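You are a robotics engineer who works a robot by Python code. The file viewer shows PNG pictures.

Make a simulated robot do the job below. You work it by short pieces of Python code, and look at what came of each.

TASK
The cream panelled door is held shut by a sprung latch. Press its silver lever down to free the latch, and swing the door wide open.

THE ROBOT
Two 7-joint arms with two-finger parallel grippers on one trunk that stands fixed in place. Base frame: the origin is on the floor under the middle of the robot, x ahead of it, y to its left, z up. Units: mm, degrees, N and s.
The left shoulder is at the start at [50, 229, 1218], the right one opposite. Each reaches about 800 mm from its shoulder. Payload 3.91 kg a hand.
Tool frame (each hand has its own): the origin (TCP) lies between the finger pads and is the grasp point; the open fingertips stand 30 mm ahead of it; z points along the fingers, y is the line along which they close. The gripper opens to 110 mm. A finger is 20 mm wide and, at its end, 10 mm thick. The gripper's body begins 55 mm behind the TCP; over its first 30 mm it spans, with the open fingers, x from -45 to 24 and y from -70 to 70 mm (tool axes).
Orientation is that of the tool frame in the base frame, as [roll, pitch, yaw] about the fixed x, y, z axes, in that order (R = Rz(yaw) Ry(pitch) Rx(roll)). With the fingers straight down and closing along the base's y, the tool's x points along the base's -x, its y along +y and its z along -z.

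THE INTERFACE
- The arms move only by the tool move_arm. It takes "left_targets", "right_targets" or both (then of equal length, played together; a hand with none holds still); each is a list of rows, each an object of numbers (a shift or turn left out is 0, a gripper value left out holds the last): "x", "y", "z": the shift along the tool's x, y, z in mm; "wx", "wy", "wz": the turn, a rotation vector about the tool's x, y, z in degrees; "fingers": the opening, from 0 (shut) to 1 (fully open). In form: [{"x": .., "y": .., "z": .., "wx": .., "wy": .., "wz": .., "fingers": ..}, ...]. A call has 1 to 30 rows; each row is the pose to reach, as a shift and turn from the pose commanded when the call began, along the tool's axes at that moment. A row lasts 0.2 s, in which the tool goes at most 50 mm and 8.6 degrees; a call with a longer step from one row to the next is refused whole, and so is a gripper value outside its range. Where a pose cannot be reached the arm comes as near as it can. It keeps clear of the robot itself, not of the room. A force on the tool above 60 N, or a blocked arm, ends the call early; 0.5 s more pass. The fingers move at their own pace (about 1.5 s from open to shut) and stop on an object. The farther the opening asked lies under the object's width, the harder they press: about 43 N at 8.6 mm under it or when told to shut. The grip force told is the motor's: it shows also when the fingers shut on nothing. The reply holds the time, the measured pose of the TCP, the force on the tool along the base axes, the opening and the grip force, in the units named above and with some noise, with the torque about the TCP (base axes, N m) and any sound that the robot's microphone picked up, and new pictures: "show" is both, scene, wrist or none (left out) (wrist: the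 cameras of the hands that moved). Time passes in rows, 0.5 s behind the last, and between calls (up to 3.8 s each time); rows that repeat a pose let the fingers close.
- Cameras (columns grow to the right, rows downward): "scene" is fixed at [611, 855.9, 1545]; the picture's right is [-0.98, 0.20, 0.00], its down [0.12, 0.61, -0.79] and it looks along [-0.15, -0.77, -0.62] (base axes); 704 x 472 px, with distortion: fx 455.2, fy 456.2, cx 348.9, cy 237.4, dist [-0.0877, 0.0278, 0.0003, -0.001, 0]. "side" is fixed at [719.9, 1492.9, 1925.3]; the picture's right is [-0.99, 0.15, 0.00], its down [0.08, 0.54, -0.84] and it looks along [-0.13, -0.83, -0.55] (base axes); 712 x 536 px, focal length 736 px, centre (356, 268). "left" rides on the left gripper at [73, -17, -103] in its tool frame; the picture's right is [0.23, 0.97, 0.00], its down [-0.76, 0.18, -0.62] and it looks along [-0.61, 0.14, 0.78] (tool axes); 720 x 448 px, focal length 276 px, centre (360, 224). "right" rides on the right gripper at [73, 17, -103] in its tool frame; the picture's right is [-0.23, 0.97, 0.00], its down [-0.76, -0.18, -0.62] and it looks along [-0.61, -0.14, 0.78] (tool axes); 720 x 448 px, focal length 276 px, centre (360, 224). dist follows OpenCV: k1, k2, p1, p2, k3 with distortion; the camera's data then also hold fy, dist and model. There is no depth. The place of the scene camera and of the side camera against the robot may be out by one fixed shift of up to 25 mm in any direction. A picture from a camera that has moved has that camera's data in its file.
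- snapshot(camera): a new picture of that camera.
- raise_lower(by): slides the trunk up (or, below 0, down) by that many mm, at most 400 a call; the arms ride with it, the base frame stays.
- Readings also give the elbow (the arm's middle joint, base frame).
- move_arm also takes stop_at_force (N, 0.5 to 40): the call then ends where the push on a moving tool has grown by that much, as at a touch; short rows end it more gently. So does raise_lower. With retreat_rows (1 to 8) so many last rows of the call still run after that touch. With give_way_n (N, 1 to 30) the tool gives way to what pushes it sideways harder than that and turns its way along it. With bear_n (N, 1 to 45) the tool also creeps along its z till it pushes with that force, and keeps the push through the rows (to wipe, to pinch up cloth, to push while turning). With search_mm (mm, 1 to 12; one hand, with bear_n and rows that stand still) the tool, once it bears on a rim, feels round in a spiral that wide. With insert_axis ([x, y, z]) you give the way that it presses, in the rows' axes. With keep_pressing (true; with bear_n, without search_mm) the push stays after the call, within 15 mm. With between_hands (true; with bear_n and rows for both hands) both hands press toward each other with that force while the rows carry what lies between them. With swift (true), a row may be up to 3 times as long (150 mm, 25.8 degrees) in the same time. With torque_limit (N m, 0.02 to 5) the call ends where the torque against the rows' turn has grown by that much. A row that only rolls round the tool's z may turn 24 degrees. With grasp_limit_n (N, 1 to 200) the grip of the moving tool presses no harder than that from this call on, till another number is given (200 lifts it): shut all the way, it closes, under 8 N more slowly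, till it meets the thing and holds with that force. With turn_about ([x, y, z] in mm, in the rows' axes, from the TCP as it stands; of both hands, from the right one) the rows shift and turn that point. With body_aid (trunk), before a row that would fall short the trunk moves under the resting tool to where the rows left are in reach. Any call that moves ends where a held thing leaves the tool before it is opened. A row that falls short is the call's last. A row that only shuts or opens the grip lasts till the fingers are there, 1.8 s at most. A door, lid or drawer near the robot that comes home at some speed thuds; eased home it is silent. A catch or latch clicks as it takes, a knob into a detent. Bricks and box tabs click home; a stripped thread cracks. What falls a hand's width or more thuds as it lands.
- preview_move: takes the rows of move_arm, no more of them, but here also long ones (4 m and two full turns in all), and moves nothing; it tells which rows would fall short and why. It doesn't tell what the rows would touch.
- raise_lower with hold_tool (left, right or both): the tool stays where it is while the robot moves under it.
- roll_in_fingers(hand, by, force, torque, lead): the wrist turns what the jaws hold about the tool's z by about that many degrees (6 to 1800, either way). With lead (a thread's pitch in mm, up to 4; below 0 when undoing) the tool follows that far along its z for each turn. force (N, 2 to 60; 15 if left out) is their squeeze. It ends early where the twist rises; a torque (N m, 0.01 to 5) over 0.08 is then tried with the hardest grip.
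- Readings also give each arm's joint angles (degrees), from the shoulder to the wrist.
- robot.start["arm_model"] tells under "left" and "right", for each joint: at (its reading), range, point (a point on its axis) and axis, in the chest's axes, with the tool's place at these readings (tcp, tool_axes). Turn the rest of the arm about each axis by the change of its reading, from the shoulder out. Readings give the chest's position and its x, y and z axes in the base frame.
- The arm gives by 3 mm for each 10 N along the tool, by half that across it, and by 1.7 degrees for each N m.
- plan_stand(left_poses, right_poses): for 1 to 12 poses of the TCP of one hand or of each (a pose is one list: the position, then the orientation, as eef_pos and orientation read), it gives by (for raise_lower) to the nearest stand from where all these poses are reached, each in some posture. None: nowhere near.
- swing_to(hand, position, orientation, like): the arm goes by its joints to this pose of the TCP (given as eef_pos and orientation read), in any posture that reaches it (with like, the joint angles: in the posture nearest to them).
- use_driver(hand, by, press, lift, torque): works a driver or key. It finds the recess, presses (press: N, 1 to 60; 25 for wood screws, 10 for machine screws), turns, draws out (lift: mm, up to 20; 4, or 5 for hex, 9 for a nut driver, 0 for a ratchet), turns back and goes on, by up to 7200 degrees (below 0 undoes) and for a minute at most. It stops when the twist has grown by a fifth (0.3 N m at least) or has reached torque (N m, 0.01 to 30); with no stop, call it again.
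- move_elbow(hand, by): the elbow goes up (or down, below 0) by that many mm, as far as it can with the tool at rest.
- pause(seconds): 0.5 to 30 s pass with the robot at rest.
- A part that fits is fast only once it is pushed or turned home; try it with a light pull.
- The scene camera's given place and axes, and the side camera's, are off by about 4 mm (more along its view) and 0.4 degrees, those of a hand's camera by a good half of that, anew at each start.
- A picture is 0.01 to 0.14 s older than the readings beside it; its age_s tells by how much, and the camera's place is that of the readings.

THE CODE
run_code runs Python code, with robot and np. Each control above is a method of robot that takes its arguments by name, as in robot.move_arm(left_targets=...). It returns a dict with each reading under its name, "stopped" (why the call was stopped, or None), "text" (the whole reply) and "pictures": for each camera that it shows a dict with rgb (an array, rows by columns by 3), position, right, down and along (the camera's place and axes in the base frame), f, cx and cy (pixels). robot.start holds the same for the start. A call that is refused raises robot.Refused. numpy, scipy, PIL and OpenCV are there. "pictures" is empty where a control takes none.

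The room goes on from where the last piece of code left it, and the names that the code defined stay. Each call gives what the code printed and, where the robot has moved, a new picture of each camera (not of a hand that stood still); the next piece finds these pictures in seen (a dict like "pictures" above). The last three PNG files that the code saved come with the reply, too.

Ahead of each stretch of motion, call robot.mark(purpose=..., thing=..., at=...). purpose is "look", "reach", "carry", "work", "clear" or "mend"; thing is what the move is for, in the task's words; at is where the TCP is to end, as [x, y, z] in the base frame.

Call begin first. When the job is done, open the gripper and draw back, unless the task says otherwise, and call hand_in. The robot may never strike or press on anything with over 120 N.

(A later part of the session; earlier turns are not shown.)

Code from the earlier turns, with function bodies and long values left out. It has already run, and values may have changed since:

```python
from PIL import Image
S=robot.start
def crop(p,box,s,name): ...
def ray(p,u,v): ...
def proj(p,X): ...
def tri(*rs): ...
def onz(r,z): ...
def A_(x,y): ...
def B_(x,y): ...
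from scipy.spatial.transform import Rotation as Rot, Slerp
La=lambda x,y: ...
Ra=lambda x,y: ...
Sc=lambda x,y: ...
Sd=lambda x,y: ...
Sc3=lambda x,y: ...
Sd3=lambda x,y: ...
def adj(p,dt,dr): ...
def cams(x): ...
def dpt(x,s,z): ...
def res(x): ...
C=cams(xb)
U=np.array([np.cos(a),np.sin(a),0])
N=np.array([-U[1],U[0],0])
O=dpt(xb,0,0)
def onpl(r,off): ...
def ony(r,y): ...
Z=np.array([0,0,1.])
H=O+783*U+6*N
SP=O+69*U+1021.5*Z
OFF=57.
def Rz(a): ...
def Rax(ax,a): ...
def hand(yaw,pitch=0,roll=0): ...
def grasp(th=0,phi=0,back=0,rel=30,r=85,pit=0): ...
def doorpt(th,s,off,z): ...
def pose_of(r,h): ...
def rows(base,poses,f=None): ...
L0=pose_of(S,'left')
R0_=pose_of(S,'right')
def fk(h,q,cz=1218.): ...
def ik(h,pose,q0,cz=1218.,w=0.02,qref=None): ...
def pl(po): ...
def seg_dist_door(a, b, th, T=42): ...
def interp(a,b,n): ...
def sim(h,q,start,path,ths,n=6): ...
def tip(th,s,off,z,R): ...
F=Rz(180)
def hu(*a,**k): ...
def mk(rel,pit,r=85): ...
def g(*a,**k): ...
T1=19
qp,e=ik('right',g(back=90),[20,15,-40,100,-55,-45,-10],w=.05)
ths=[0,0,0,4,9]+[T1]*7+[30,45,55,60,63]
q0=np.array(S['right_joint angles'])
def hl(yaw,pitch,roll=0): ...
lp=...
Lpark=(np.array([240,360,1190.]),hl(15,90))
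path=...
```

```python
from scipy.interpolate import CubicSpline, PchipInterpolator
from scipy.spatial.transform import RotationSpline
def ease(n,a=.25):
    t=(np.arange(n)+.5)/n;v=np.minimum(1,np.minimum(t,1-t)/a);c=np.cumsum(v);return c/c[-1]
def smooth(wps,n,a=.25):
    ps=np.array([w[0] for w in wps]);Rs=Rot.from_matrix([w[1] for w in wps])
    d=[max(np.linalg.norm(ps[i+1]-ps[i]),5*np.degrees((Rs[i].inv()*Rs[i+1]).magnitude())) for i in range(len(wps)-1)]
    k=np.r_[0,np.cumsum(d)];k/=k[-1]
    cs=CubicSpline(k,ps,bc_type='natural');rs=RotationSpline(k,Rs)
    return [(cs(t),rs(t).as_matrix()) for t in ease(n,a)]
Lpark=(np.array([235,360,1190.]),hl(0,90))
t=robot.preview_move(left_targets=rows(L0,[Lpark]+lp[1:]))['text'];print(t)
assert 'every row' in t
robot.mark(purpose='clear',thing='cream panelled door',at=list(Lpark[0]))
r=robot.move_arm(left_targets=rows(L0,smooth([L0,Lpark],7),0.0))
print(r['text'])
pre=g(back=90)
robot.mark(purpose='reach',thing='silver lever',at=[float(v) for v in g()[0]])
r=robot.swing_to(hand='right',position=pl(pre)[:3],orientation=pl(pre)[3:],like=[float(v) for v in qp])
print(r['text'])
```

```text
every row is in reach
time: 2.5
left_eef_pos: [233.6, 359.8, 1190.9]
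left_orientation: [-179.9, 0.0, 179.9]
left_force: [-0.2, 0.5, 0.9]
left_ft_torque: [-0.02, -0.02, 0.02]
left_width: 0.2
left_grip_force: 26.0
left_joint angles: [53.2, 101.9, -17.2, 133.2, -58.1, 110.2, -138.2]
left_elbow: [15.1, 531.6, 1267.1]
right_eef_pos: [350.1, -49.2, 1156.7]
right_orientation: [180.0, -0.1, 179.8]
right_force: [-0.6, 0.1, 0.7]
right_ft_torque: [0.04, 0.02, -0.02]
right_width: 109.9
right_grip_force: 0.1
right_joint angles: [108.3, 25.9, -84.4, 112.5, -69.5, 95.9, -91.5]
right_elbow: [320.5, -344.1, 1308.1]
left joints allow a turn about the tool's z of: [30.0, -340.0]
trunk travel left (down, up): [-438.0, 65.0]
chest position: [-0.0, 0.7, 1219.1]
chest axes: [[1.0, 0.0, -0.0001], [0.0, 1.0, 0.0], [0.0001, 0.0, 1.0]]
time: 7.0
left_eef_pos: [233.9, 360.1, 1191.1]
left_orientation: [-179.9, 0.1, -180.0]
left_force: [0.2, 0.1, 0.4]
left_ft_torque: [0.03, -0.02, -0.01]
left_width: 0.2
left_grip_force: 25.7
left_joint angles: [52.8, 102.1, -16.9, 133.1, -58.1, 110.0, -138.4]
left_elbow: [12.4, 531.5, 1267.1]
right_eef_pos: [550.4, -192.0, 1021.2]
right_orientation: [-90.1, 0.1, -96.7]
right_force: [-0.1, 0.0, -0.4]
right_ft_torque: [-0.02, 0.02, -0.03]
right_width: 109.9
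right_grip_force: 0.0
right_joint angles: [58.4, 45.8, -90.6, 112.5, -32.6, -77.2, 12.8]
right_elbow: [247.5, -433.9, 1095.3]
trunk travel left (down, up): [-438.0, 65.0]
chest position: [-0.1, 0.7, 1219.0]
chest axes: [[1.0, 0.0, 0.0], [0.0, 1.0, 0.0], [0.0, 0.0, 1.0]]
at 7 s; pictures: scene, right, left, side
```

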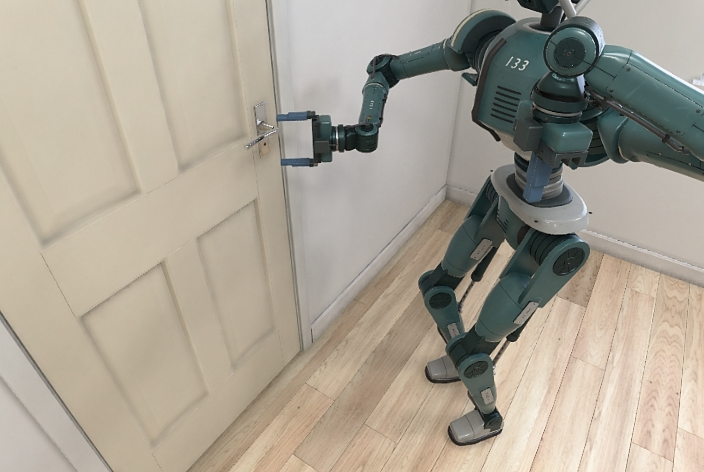

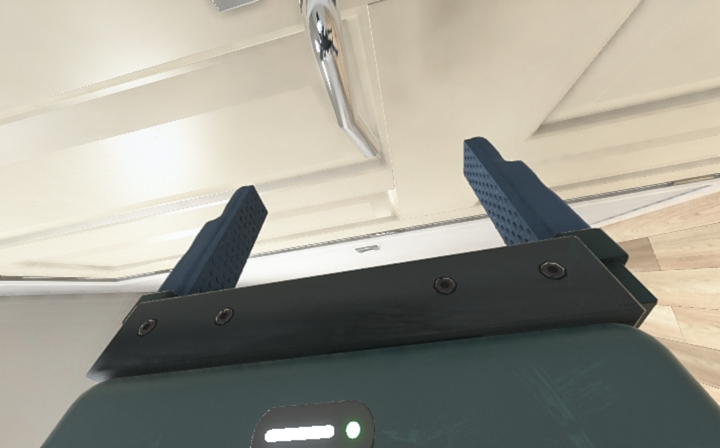

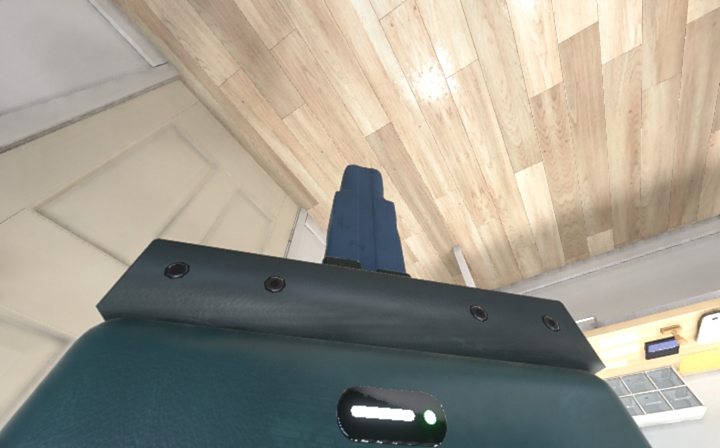

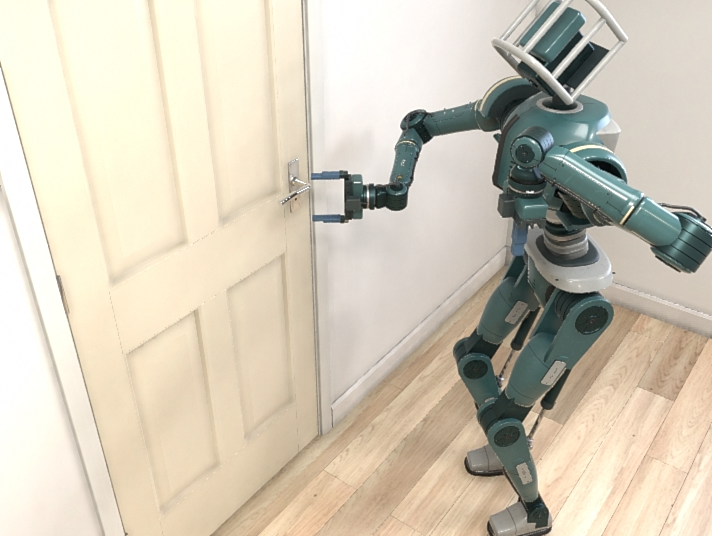

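```python
P1=dict(seen);r1=r
w=P1['right']
crop(w,(200,0,440,180),5,'a.png')
from PIL import ImageDraw
def overlay(p,box,s,pts,name):
    im=Image.fromarray(np.asarray(p['rgb']).astype(np.uint8)).crop(box);im=im.resize((int(im.width*s),int(im.height*s)),Image.BICUBIC);d=ImageDraw.Draw(im)
    for X in pts:
        u,v=(proj(p,X)+.5-box[:2])*s;d.ellipse([u-3,v-3,u+3,v+3],fill=(255,0,0))
    im.save(name)
pts=[SP+OFF*N+k*U for k in(0,20,40,60,85,100,120)]+[SP+8*N]
overlay(w,(200,0,440,180),5,pts,'a.png')
def avg(cam,n=6):
    ims=[]
    for i in range(n):
        s=robot.snapshot(camera=cam);ims.append(np.asarray(s['pictures'][cam]['rgb'],float))
    return np.mean(ims,0)
def fixed(cam,n=6):
    q=dict(C[cam]);q['rgb']=avg(cam,n);return q
pr,Rr=pose_of(r1,'right')
ft=[pr+Rr@np.array([-10,y,30]) for y in(-55,-65,55,65)]
sc1=fixed('scene');sd1=fixed('side')
overlay(sc1,(230,90,330,180),10,pts+ft,'b.png');overlay(sd1,(265,145,365,235),10,pts+ft,'c.png')
print(w['position'])
print(robot.preview_move(right_targets=rows(pre,[g(),g(0,22),g(0,45),g(4,45),g(9,0),g(T1),(doorpt(T1,80,78,1021),hand(-20)),(doorpt(T1,0,75,1030),hand(-5,-8)),(doorpt(T1,-52,35,1060),hand(10,-20)),(doorpt(T1,-58,-20,1090),hand(22,-28)),(doorpt(T1,-42,-72,1115),hand(35,-30)),tip(T1,35,-65,1140,hand(45,-28)),tip(30,35,-50,1140,hand(56,-25)),tip(45,35,-46,1140,hand(70,-15)),tip(55,35,-44,1140,hand(78,-10)),tip(60,35,-44,1140,hand(82,-10)),tip(63,35,-44,1140,hand(82,-10))]))['text'])
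```

```text
[ 439.9 -251.8 1003.9]
every row is in reach
at 7 s; pictures: scene, side, a.png, b.png, c.png
```

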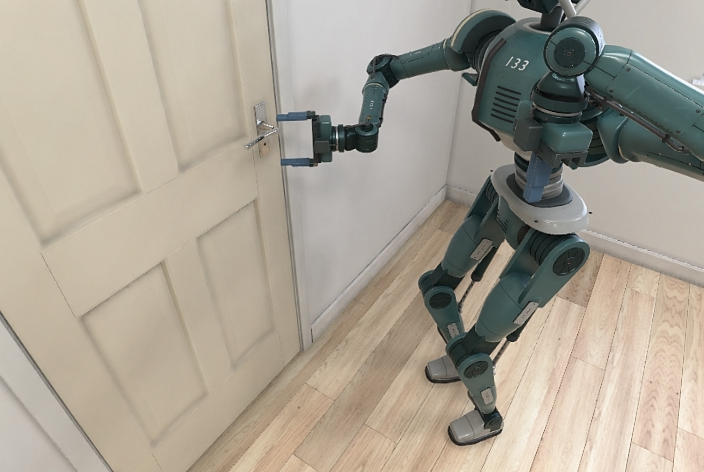

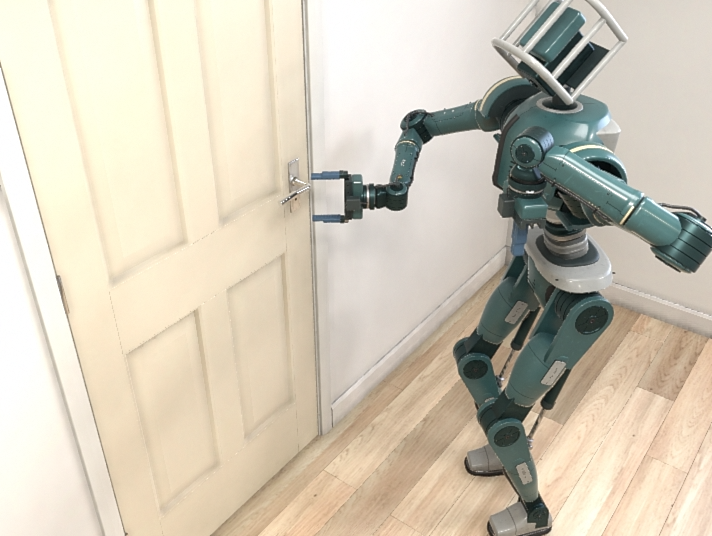

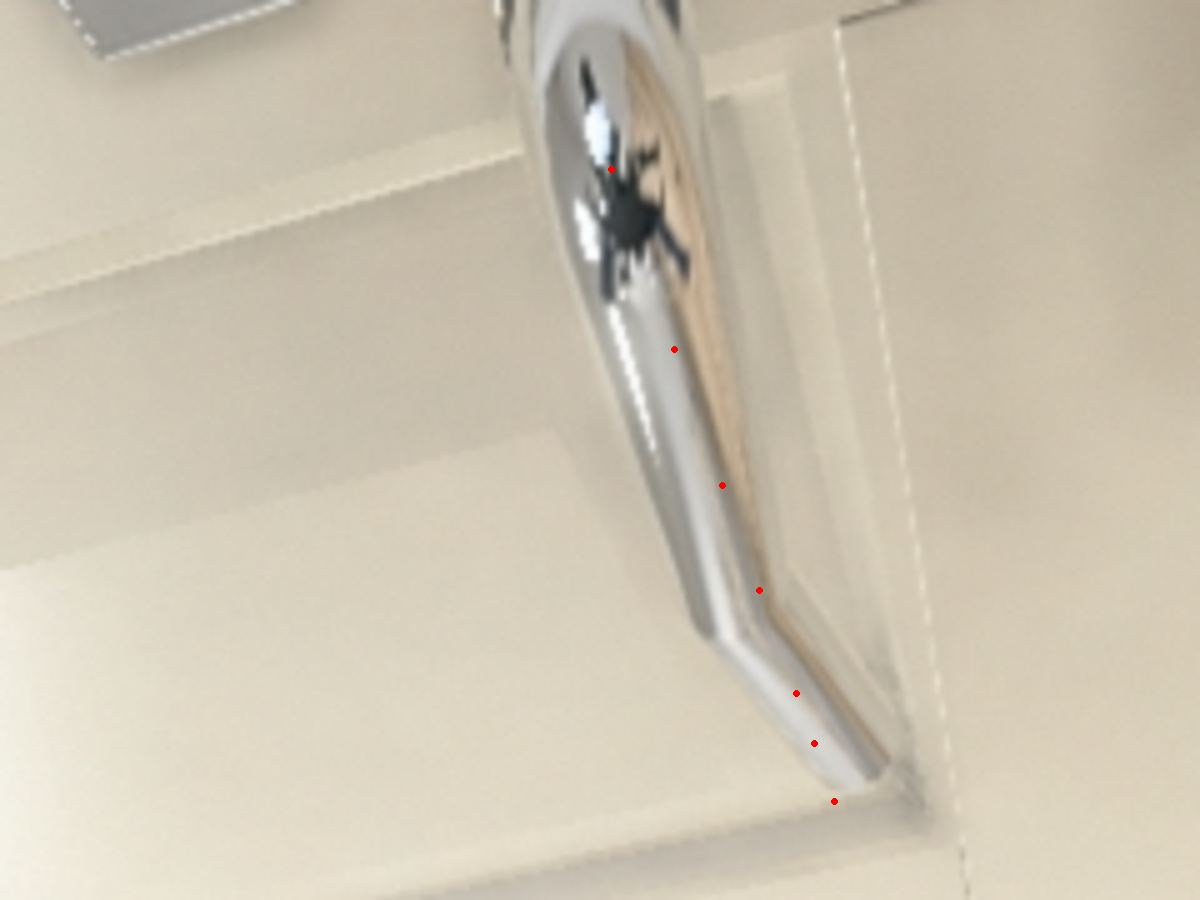

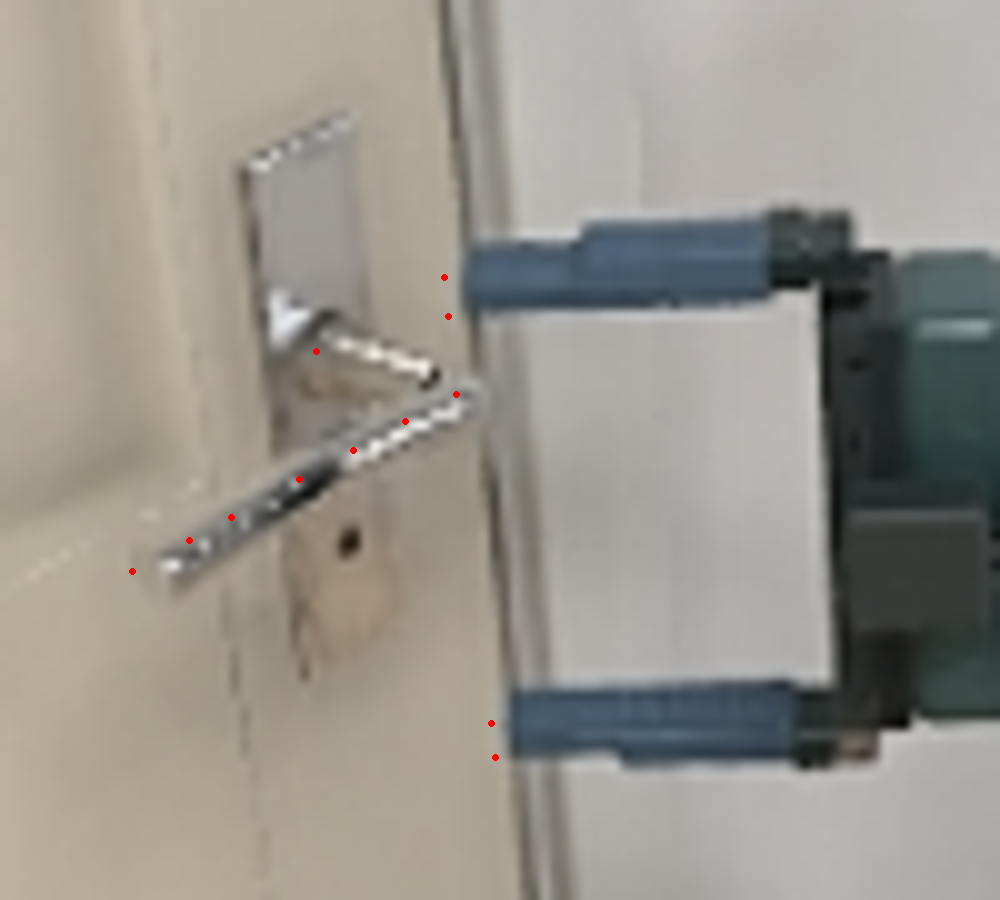

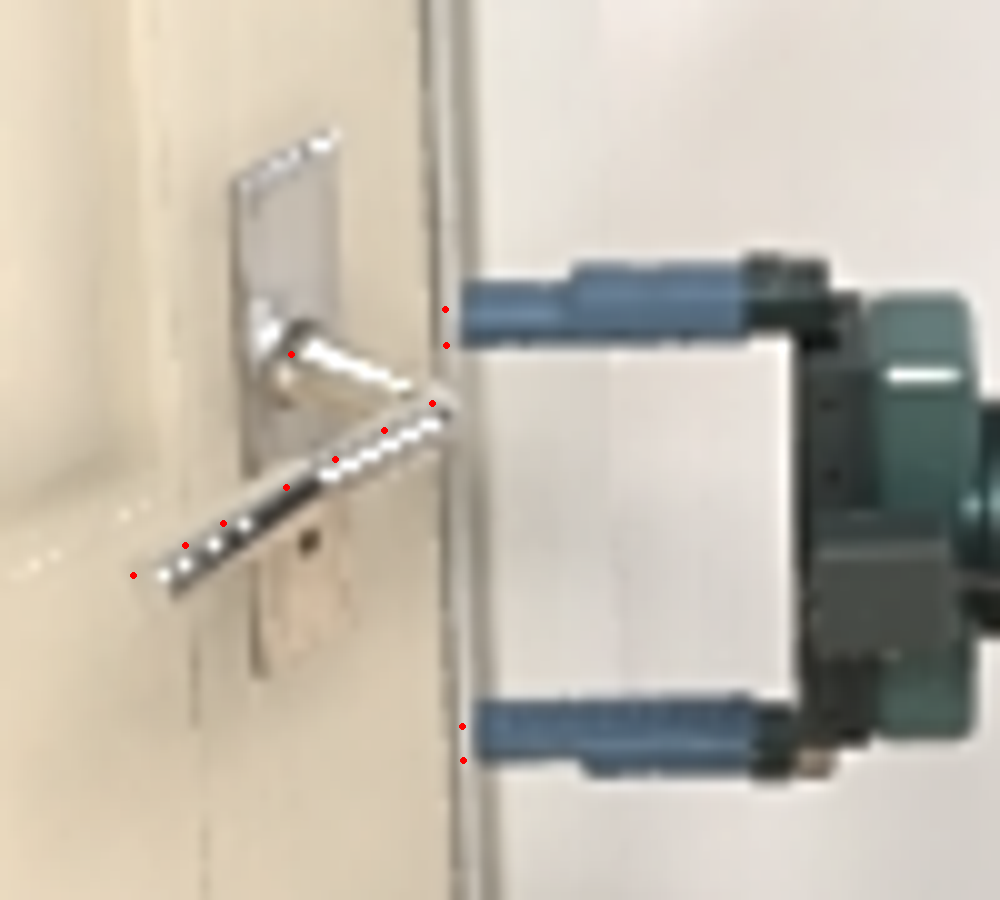

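```python
W_=lambda x,y:(200+x/5-.5,y/5-.5);A2=lambda x,y:(230+x/10-.5,90+y/10-.5);B2=lambda x,y:(265+x/10-.5,145+y/10-.5)
def dc(X): return np.array([(X-O)@U,(X-O)@N,X[2]])
for n,a,b,c in [('tip',(855,765),(172,568),(168,578)),('elbow',(620,160),(455,402),(430,413)),('TL',(103,58),(250,170),(240,186)),('kink',(732,615),(320,478),(305,487))]:
    for sh in (0,20):
        X,e=tri(ray(w,*W_(*a)),ray(sc1,*A2(b[0]-sh,b[1])),ray(sd1,*B2(c[0]-sh*.8,c[1])));print(n,sh,dc(X),np.round(e,1))
X,e=tri(ray(w,*W_(838,22)),ray(sc1,*Sc(641,494)),ray(sd1,*Sd(572,503)));print('panel corner',dc(X),e)
overlay(w,(200,100,560,280),3,[pr+Rr@np.array([x,y,z]) for x in(-10,10) for y in(-55,55) for z in(30,25)],'a.png')
print('diam',(700-535)/5*0.14/276*1000*.8,(775-692)/5*0.19/276*1000*.93)
```

```text
tip 0 [ 176.9   57.7 1016.5] [0.2 0.8 0.6]
tip 20 [ 180.8   55.4 1017.3] [0.7 1.2 0.5]
elbow 0 [  69.4   56.6 1019.6] [1.1 0.4 0.8]
elbow 20 [  72.5   53.1 1020. ] [1.3 0.5 1. ]
TL 0 [  83.5    6.6 1077. ] [1.1 0.3 1. ]
TL 20 [  86.3    3.2 1077.8] [2.2 0.8 1.4]
kink 0 [ 127.    61.9 1023.4] [1.9 1.  0.9]
kink 20 [ 130.7   59.2 1024.1] [1.7 0.8 0.9]
panel corner [148.6  38.2 910. ] [105.6954797844463, 53.01729274209836, 52.6856594878099]
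diam 13.391304347826088 10.627608695652174
at 7 s; pictures: a.png
```

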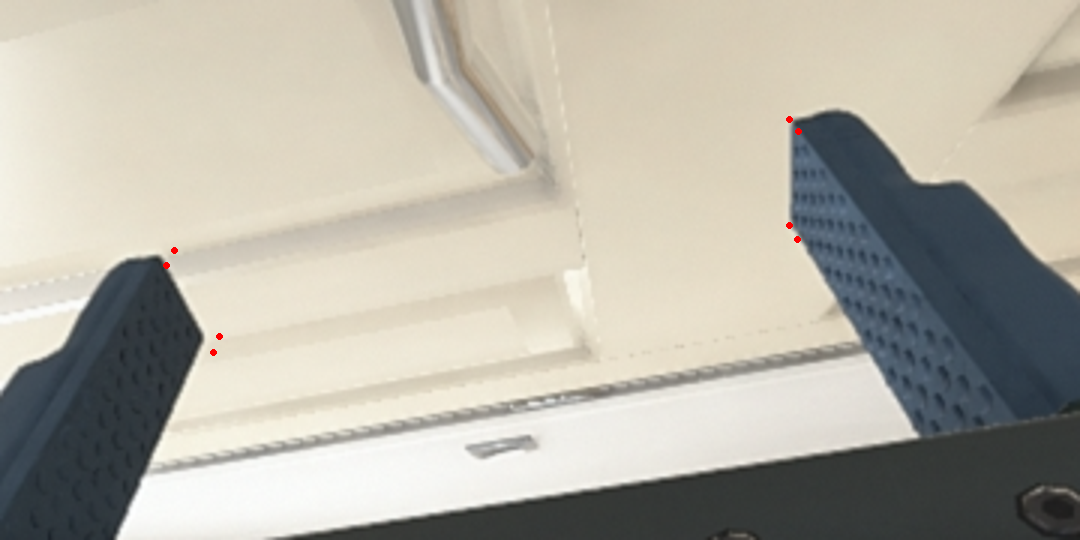

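```python
SP=O+70.5*U+1020*Z
GP=O+152.5*U+57.5*N+1020.4*Z
GR=Rax(N,5)@pre[1]
def G(th=0,phi=0):
    Q=Rax(N,phi);D=Rz(-th)
    return H+D@(SP+Q@(GP-SP)-H),D@Q@GR
ps=smooth([pre,G()],7)
robot.mark(purpose='reach',thing='silver lever',at=[float(v) for v in GP])
r=robot.move_arm(right_targets=rows(pre,ps+[G()],[.88,.76,.64,.52,.42,.34,.3,0]))
print(r['text']);cur=G()
```

```text
time: 9.2
left_eef_pos: [233.9, 360.3, 1191.0]
left_orientation: [-179.9, 0.1, -180.0]
left_force: [0.4, -0.2, -0.3]
left_ft_torque: [0.01, 0.01, 0.0]
left_width: 0.2
left_grip_force: 25.9
left_joint angles: [52.8, 102.0, -16.8, 133.1, -58.1, 110.1, -138.4]
left_elbow: [13.2, 533.9, 1267.2]
right_eef_pos: [639.0, -202.2, 1020.7]
right_orientation: [-94.0, -4.7, -96.6]
right_force: [-0.3, -0.5, -0.3]
right_ft_torque: [-0.6, 0.74, -0.05]
right_width: 16.4
right_grip_force: 42.6
right_joint angles: [64.8, 40.0, -89.2, 94.6, -23.1, -63.8, 8.5]
right_elbow: [276.7, -412.0, 1111.1]
right joints allow a turn about the tool's z of: [250.0, -220.0]
trunk travel left (down, up): [-438.0, 65.0]
chest position: [-0.0, 0.8, 1218.7]
chest axes: [[1.0, 0.0, -0.0001], [0.0, 1.0, -0.0001], [0.0001, 0.0001, 1.0]]
at 9 s; pictures: scene, right, side
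```

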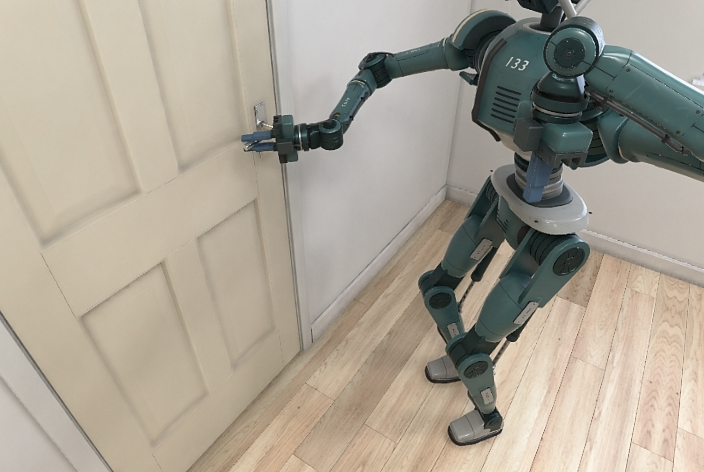

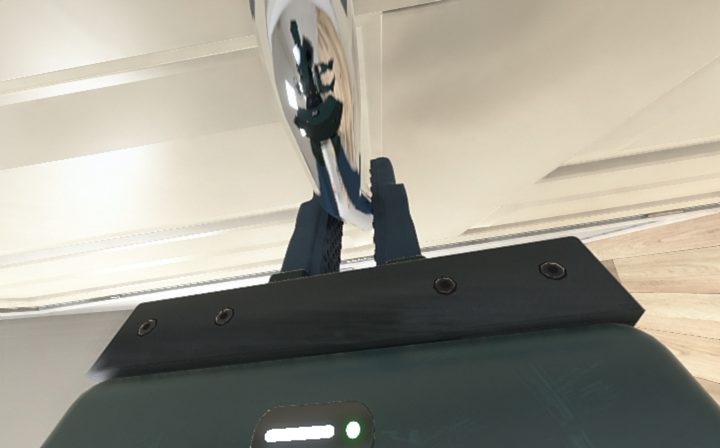

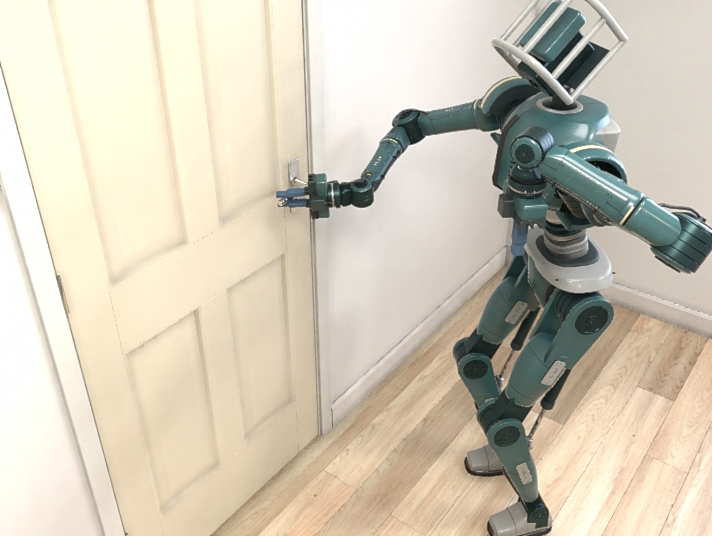

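```python
def rep(r,th=0):
    p,R=pose_of(r,'right');D=Rz(-th);u,n=D@U,D@N;sp=H+D@(SP-H)
    v=p-sp;phi=np.degrees(np.arctan2(-v[2],v@u))
    Fv=np.array(r['right_force']);T=np.array(r['right_ft_torque'])
    rad=u*np.cos(np.radians(phi))-Z*np.sin(np.radians(phi));tan=np.cross(n,rad)
    print('stopped',r['stopped'],'phi %.1f r %.1f off %.1f'%(phi,np.hypot(v@u,v[2]),v@n),'F tan,rad,n',np.array([Fv@tan,Fv@rad,Fv@n]),'Tn %.2f'%(T@n),'spindle torque %.2f'%((np.cross(v/1000,Fv)+T)@n),'hand turn',np.degrees(Rot.from_matrix(D.T@R@GR.T).as_rotvec())@N)
    return phi
rep(r)
robot.mark(purpose='work',thing='silver lever',at=[float(v) for v in G(0,40)[0]])
r=robot.move_arm(right_targets=rows(cur,[G(0,a) for a in np.linspace(3,27,9)]),stop_at_force=32)
print(r['text']);rep(r)
```

```text
stopped None phi -0.5 r 83.1 off 57.3 F tan,rad,n [ 0.3 -0.6 -0.1] Tn 0.95 spindle torque 0.97 hand turn 1.163554517733471
time: 11.4
left_eef_pos: [234.1, 361.2, 1192.5]
left_orientation: [-179.8, 0.0, -180.0]
left_force: [0.0, -0.6, 0.0]
left_ft_torque: [0.03, -0.03, -0.02]
left_width: 0.2
left_grip_force: 26.0
left_joint angles: [52.8, 102.0, -16.8, 133.1, -58.1, 110.1, -138.3]
left_elbow: [13.2, 533.9, 1267.2]
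right_eef_pos: [634.1, -208.3, 986.1]
right_orientation: [-111.1, -24.3, -91.9]
right_force: [3.2, 2.6, 4.6]
right_ft_torque: [0.02, 0.34, -0.08]
right_width: 15.7
right_grip_force: 43.0
right_joint angles: [70.4, 39.0, -94.2, 94.3, -2.5, -65.7, -17.6]
right_elbow: [290.7, -410.2, 1131.2]
right joints allow a turn about the tool's z of: [270.0, -190.0]
trunk travel left (down, up): [-438.0, 65.0]
chest position: [-0.2, 1.1, 1218.7]
chest axes: [[1.0, 0.0, 0.0001], [0.0, 1.0, -0.0005], [-0.0001, 0.0005, 1.0]]
stopped None phi 24.2 r 82.6 off 56.5 F tan,rad,n [-5.9  1.9 -0.4] Tn 0.22 spindle torque -0.26 hand turn 26.7549257680885
at 11 s; pictures: scene, right, side
```

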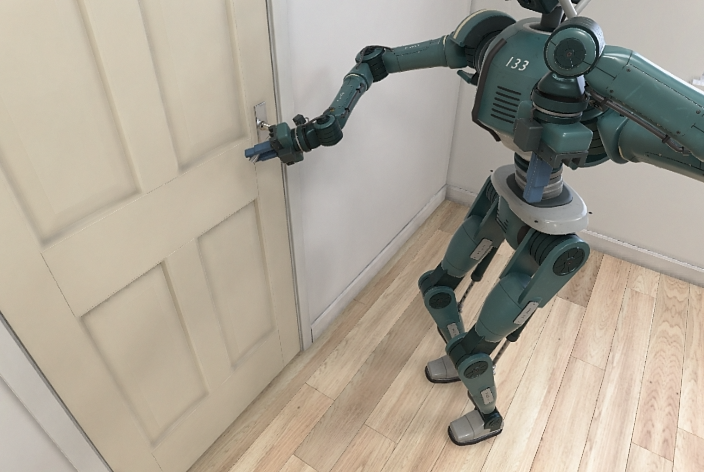

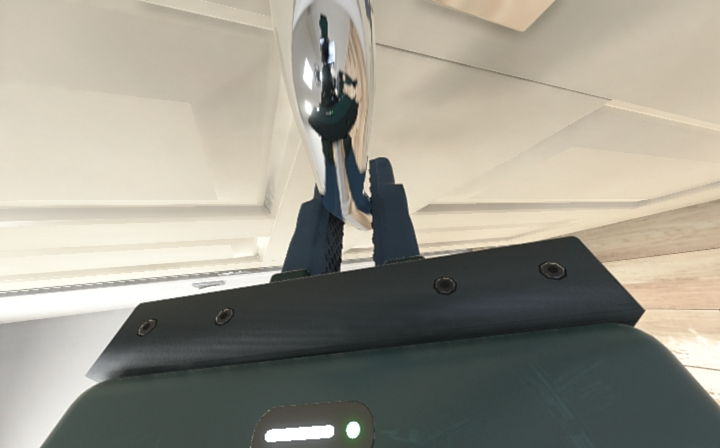

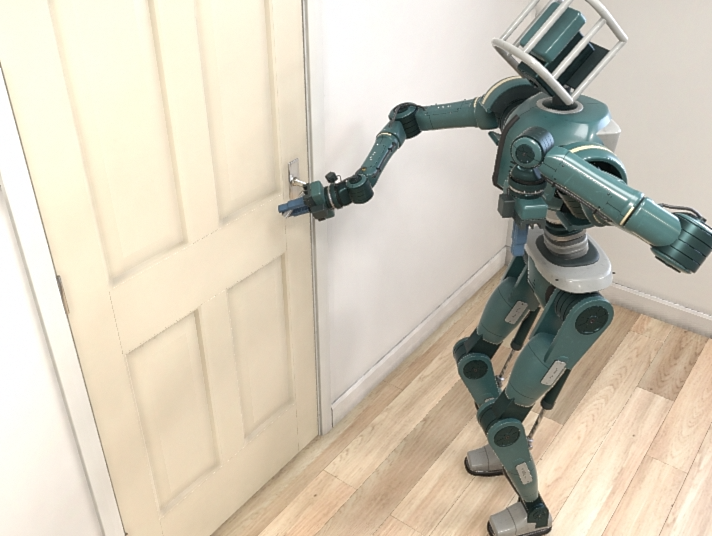

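```python
cur=G(0,27)
r=robot.move_arm(right_targets=rows(cur,[G(0,a) for a in np.arange(29,58,2)]),stop_at_force=8)
print(r['text']);rep(r)
```

```text
time: 14.2
left_eef_pos: [234.5, 361.0, 1192.5]
left_orientation: [-179.9, 0.0, -180.0]
left_force: [0.4, -0.5, -0.3]
left_ft_torque: [0.03, -0.01, -0.01]
left_width: 0.2
left_grip_force: 26.2
left_joint angles: [52.8, 102.0, -16.8, 133.1, -58.1, 110.1, -138.3]
left_elbow: [13.2, 533.9, 1267.2]
right_eef_pos: [624.6, -216.2, 964.7]
right_orientation: [-124.7, -36.4, -84.5]
right_force: [2.3, 2.2, 0.9]
right_ft_torque: [0.15, -0.23, 0.16]
right_width: 15.7
right_grip_force: 42.8
right_joint angles: [74.6, 37.5, -98.9, 93.2, 9.6, -69.7, -32.5]
right_elbow: [297.1, -402.4, 1146.6]
right joints allow a turn about the tool's z of: [280.0, -170.0]
trunk travel left (down, up): [-437.0, 66.0]
chest position: [0.2, 1.0, 1218.7]
chest axes: [[1.0, 0.0, -0.0003], [0.0, 1.0, -0.0003], [0.0003, 0.0003, 1.0]]
stopped in row 12 (right hand): the force on the tool changed by as much as was asked; the commanded pose now lies on the row's line, as far along as the tool got
stopped stopped in row 12 (right hand): the force on the tool changed by as much as was asked; the commanded pose now lies on the row's line, as far along as the tool got phi 41.2 r 83.9 off 57.7 F tan,rad,n [-2.8  1.8 -0.1] Tn -0.27 spindle torque -0.50 hand turn 43.56537763897915
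at 14 s; pictures: scene, right, side
```

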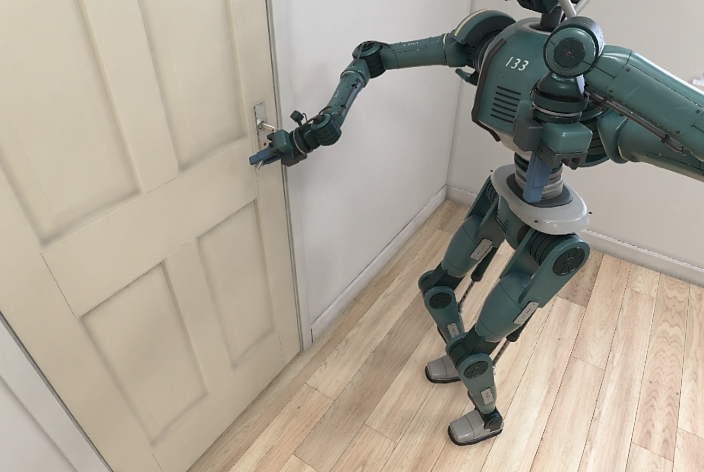

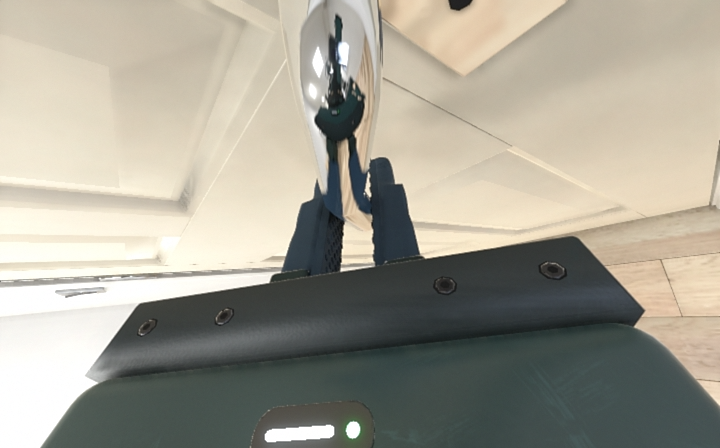

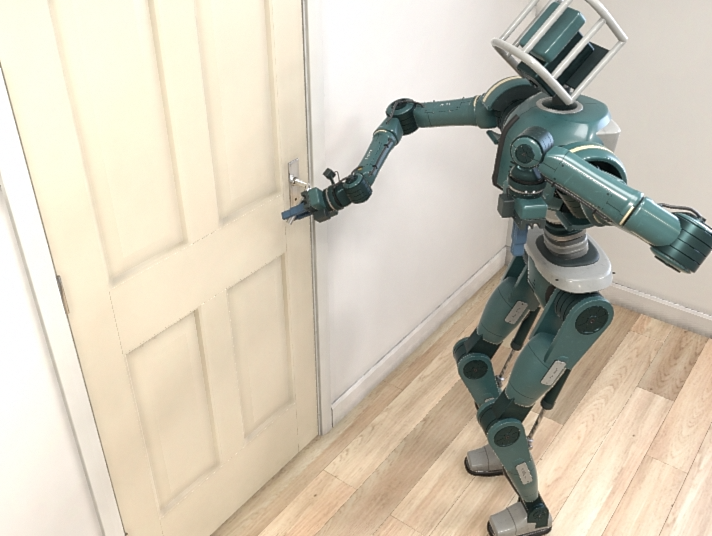

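```python
m=pose_of(r,'right')
def about_h(po,th): D=Rz(-th);return H+D@(po[0]-H),D@po[1]
robot.mark(purpose='work',thing='cream panelled door',at=[float(v) for v in G(T1,0)[0]])
r=robot.move_arm(right_targets=rows(m,[about_h(m,a) for a in (.2,.6,1.,1.45,1.9,2.35,2.8,3.25,3.7,4.)]),stop_at_force=22)
print(r['text']);rep(r,4)
```

```text
time: 16.8
left_eef_pos: [234.6, 361.0, 1192.4]
left_orientation: [-179.8, -0.1, -180.0]
left_force: [0.0, 1.1, 0.3]
left_ft_torque: [0.03, 0.03, 0.03]
left_width: 0.2
left_grip_force: 26.5
left_joint angles: [52.8, 102.0, -16.9, 133.1, -58.1, 110.0, -138.4]
left_elbow: [13.2, 533.9, 1267.2]
right_eef_pos: [596.2, -181.9, 965.1]
right_orientation: [-124.7, -36.3, -88.6]
right_force: [2.8, 3.4, -0.4]
right_ft_torque: [-0.04, -0.22, 0.06]
right_width: 15.8
right_grip_force: 42.3
right_joint angles: [72.9, 32.7, -97.9, 96.8, 9.3, -81.7, -29.3]
right_elbow: [307.0, -378.0, 1133.1]
right joints allow a turn about the tool's z of: [270.0, -180.0]
trunk travel left (down, up): [-437.0, 66.0]
chest position: [0.2, 1.0, 1218.8]
chest axes: [[1.0, 0.0, -0.0003], [0.0, 1.0, -0.0003], [0.0003, 0.0003, 1.0]]
stopped None phi 41.4 r 83.1 off 56.8 F tan,rad,n [-2.6  3.5  0.7] Tn -0.14 spindle torque -0.35 hand turn 43.50124531979323
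at 17 s; pictures: scene, right, side
```

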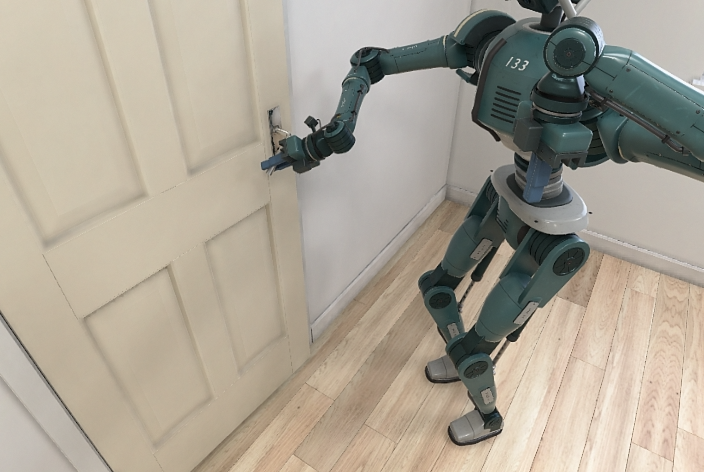

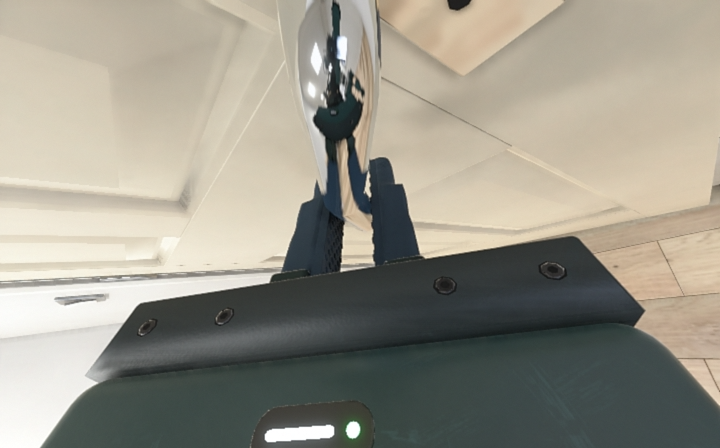

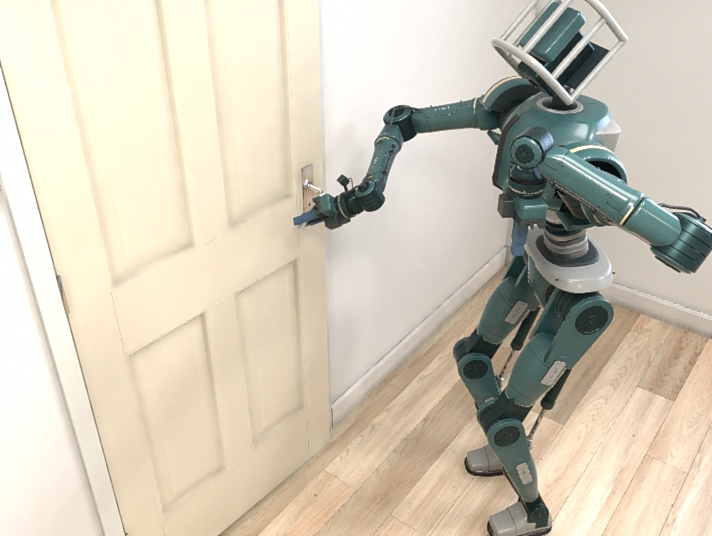

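```python
m=pose_of(r,'right')
Qb=Rax(N,-41.4);m0=about_h(m,-4)
GP2=SP+Qb@(m0[0]-SP);GR2=Qb@m0[1]
def G2(th=0,phi=0):
    Q=Rax(N,phi);return about_h((SP+Q@(GP2-SP),Q@GR2),th)
n=18
ths=4+(T1-4)*ease(n,.35)
tt=np.clip((np.arange(1,n+1)-2)/14,0,1);phis=41.4*(1-(3*tt**2-2*tt**3))
ps=[G2(a,b) for a,b in zip(ths,phis)]
t=robot.preview_move(right_targets=rows(m,ps))['text'];print(t)
q=np.array(r['right_joint angles']);cl=[]
for po,th in zip(ps,ths):
    q,e=ik('right',po,q,w=.05);pts=fk('right',q)[2];cl.append(seg_dist_door(pts[3],pts[5],th))
print(np.round(cl),q)
if 'every row' in t and min(cl)>65:
    r=robot.move_arm(right_targets=rows(m,ps))
    print(r['text']);rep(r,T1);cur=ps[-1]
```

```text
every row is in reach
[170. 168. 165. 160. 154. 147. 138. 130. 122. 114. 106.  99.  92.  87.
  84.  81.  80.  79.] [  64.5    5.2  -96.    89.5  -17.9 -112.3    4.3]
time: 20.7
left_eef_pos: [234.3, 361.0, 1192.5]
left_orientation: [-179.9, 0.0, -180.0]
left_force: [-0.6, -0.8, -0.2]
left_ft_torque: [0.03, 0.01, -0.01]
left_width: 0.2
left_grip_force: 26.0
left_joint angles: [52.7, 101.9, -16.6, 133.0, -58.0, 110.3, -138.2]
left_elbow: [15.3, 530.9, 1266.2]
right_eef_pos: [531.1, -23.7, 1019.9]
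right_orientation: [-94.6, -6.7, -115.6]
right_force: [2.4, 0.5, 3.7]
right_ft_torque: [-0.26, 0.42, -0.2]
right_width: 15.7
right_grip_force: 42.9
right_joint angles: [65.3, 4.8, -96.2, 89.3, -16.5, -112.9, 3.8]
right_elbow: [332.4, -233.9, 1087.6]
right joints allow a turn about the tool's z of: [200.0, -220.0]
trunk travel left (down, up): [-437.0, 66.0]
chest position: [-0.5, 0.3, 1216.8]
chest axes: [[1.0, 0.0, 0.0], [0.0, 1.0, -0.0003], [0.0, 0.0003, 1.0]]
heard: thud
stopped None phi 0.1 r 83.2 off 57.5 F tan,rad,n [-3.7  2.4 -0.6] Tn 0.49 spindle torque 0.18 hand turn 3.105416522198125
at 21 s; pictures: scene, right, side
```

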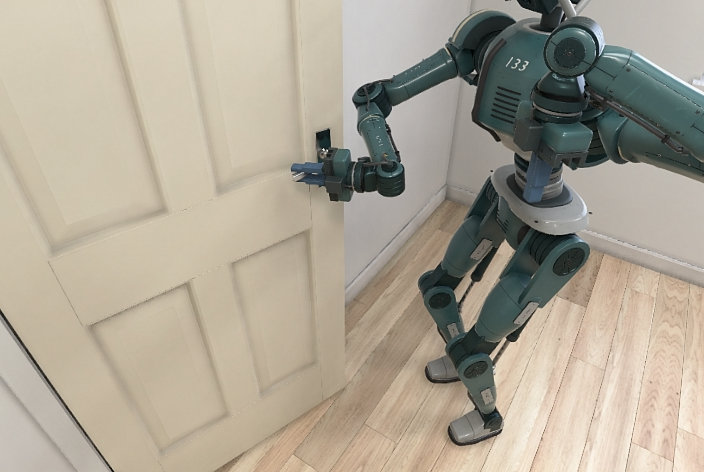

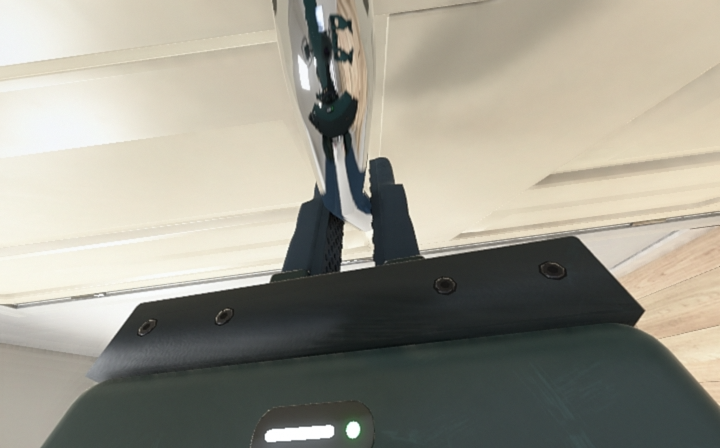

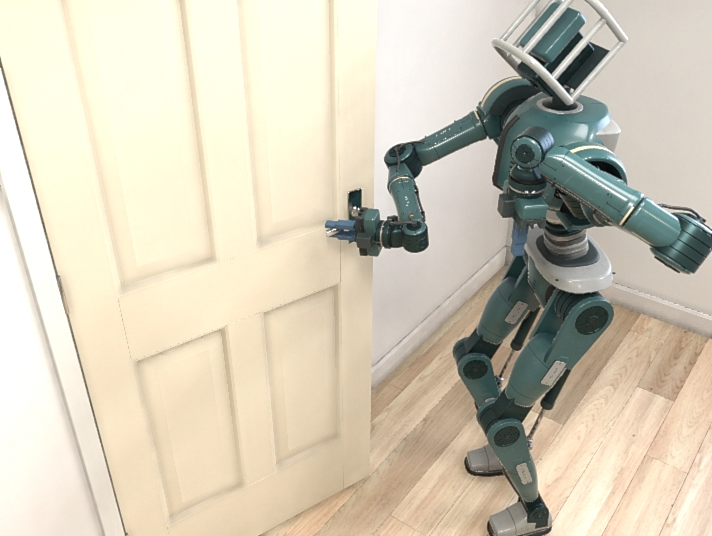

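```python
r2=r
wl=robot.snapshot(camera='left')['pictures']['left']
def edgepts(th): return [doorpt(th,0,o,z) for o in(0,-40) for z in(8,300,600,900,1020,1200,1400)]
overlay(wl,(0,0,720,448),2,edgepts(T1),'a.png')
overlay(fixed('side',2),(200,0,560,536),2.5,edgepts(T1),'b.png')
overlay(fixed('scene',2),(200,0,560,472),2.5,edgepts(T1),'c.png')
```

```text
at 21 s; pictures: a.png, b.png, c.png
```

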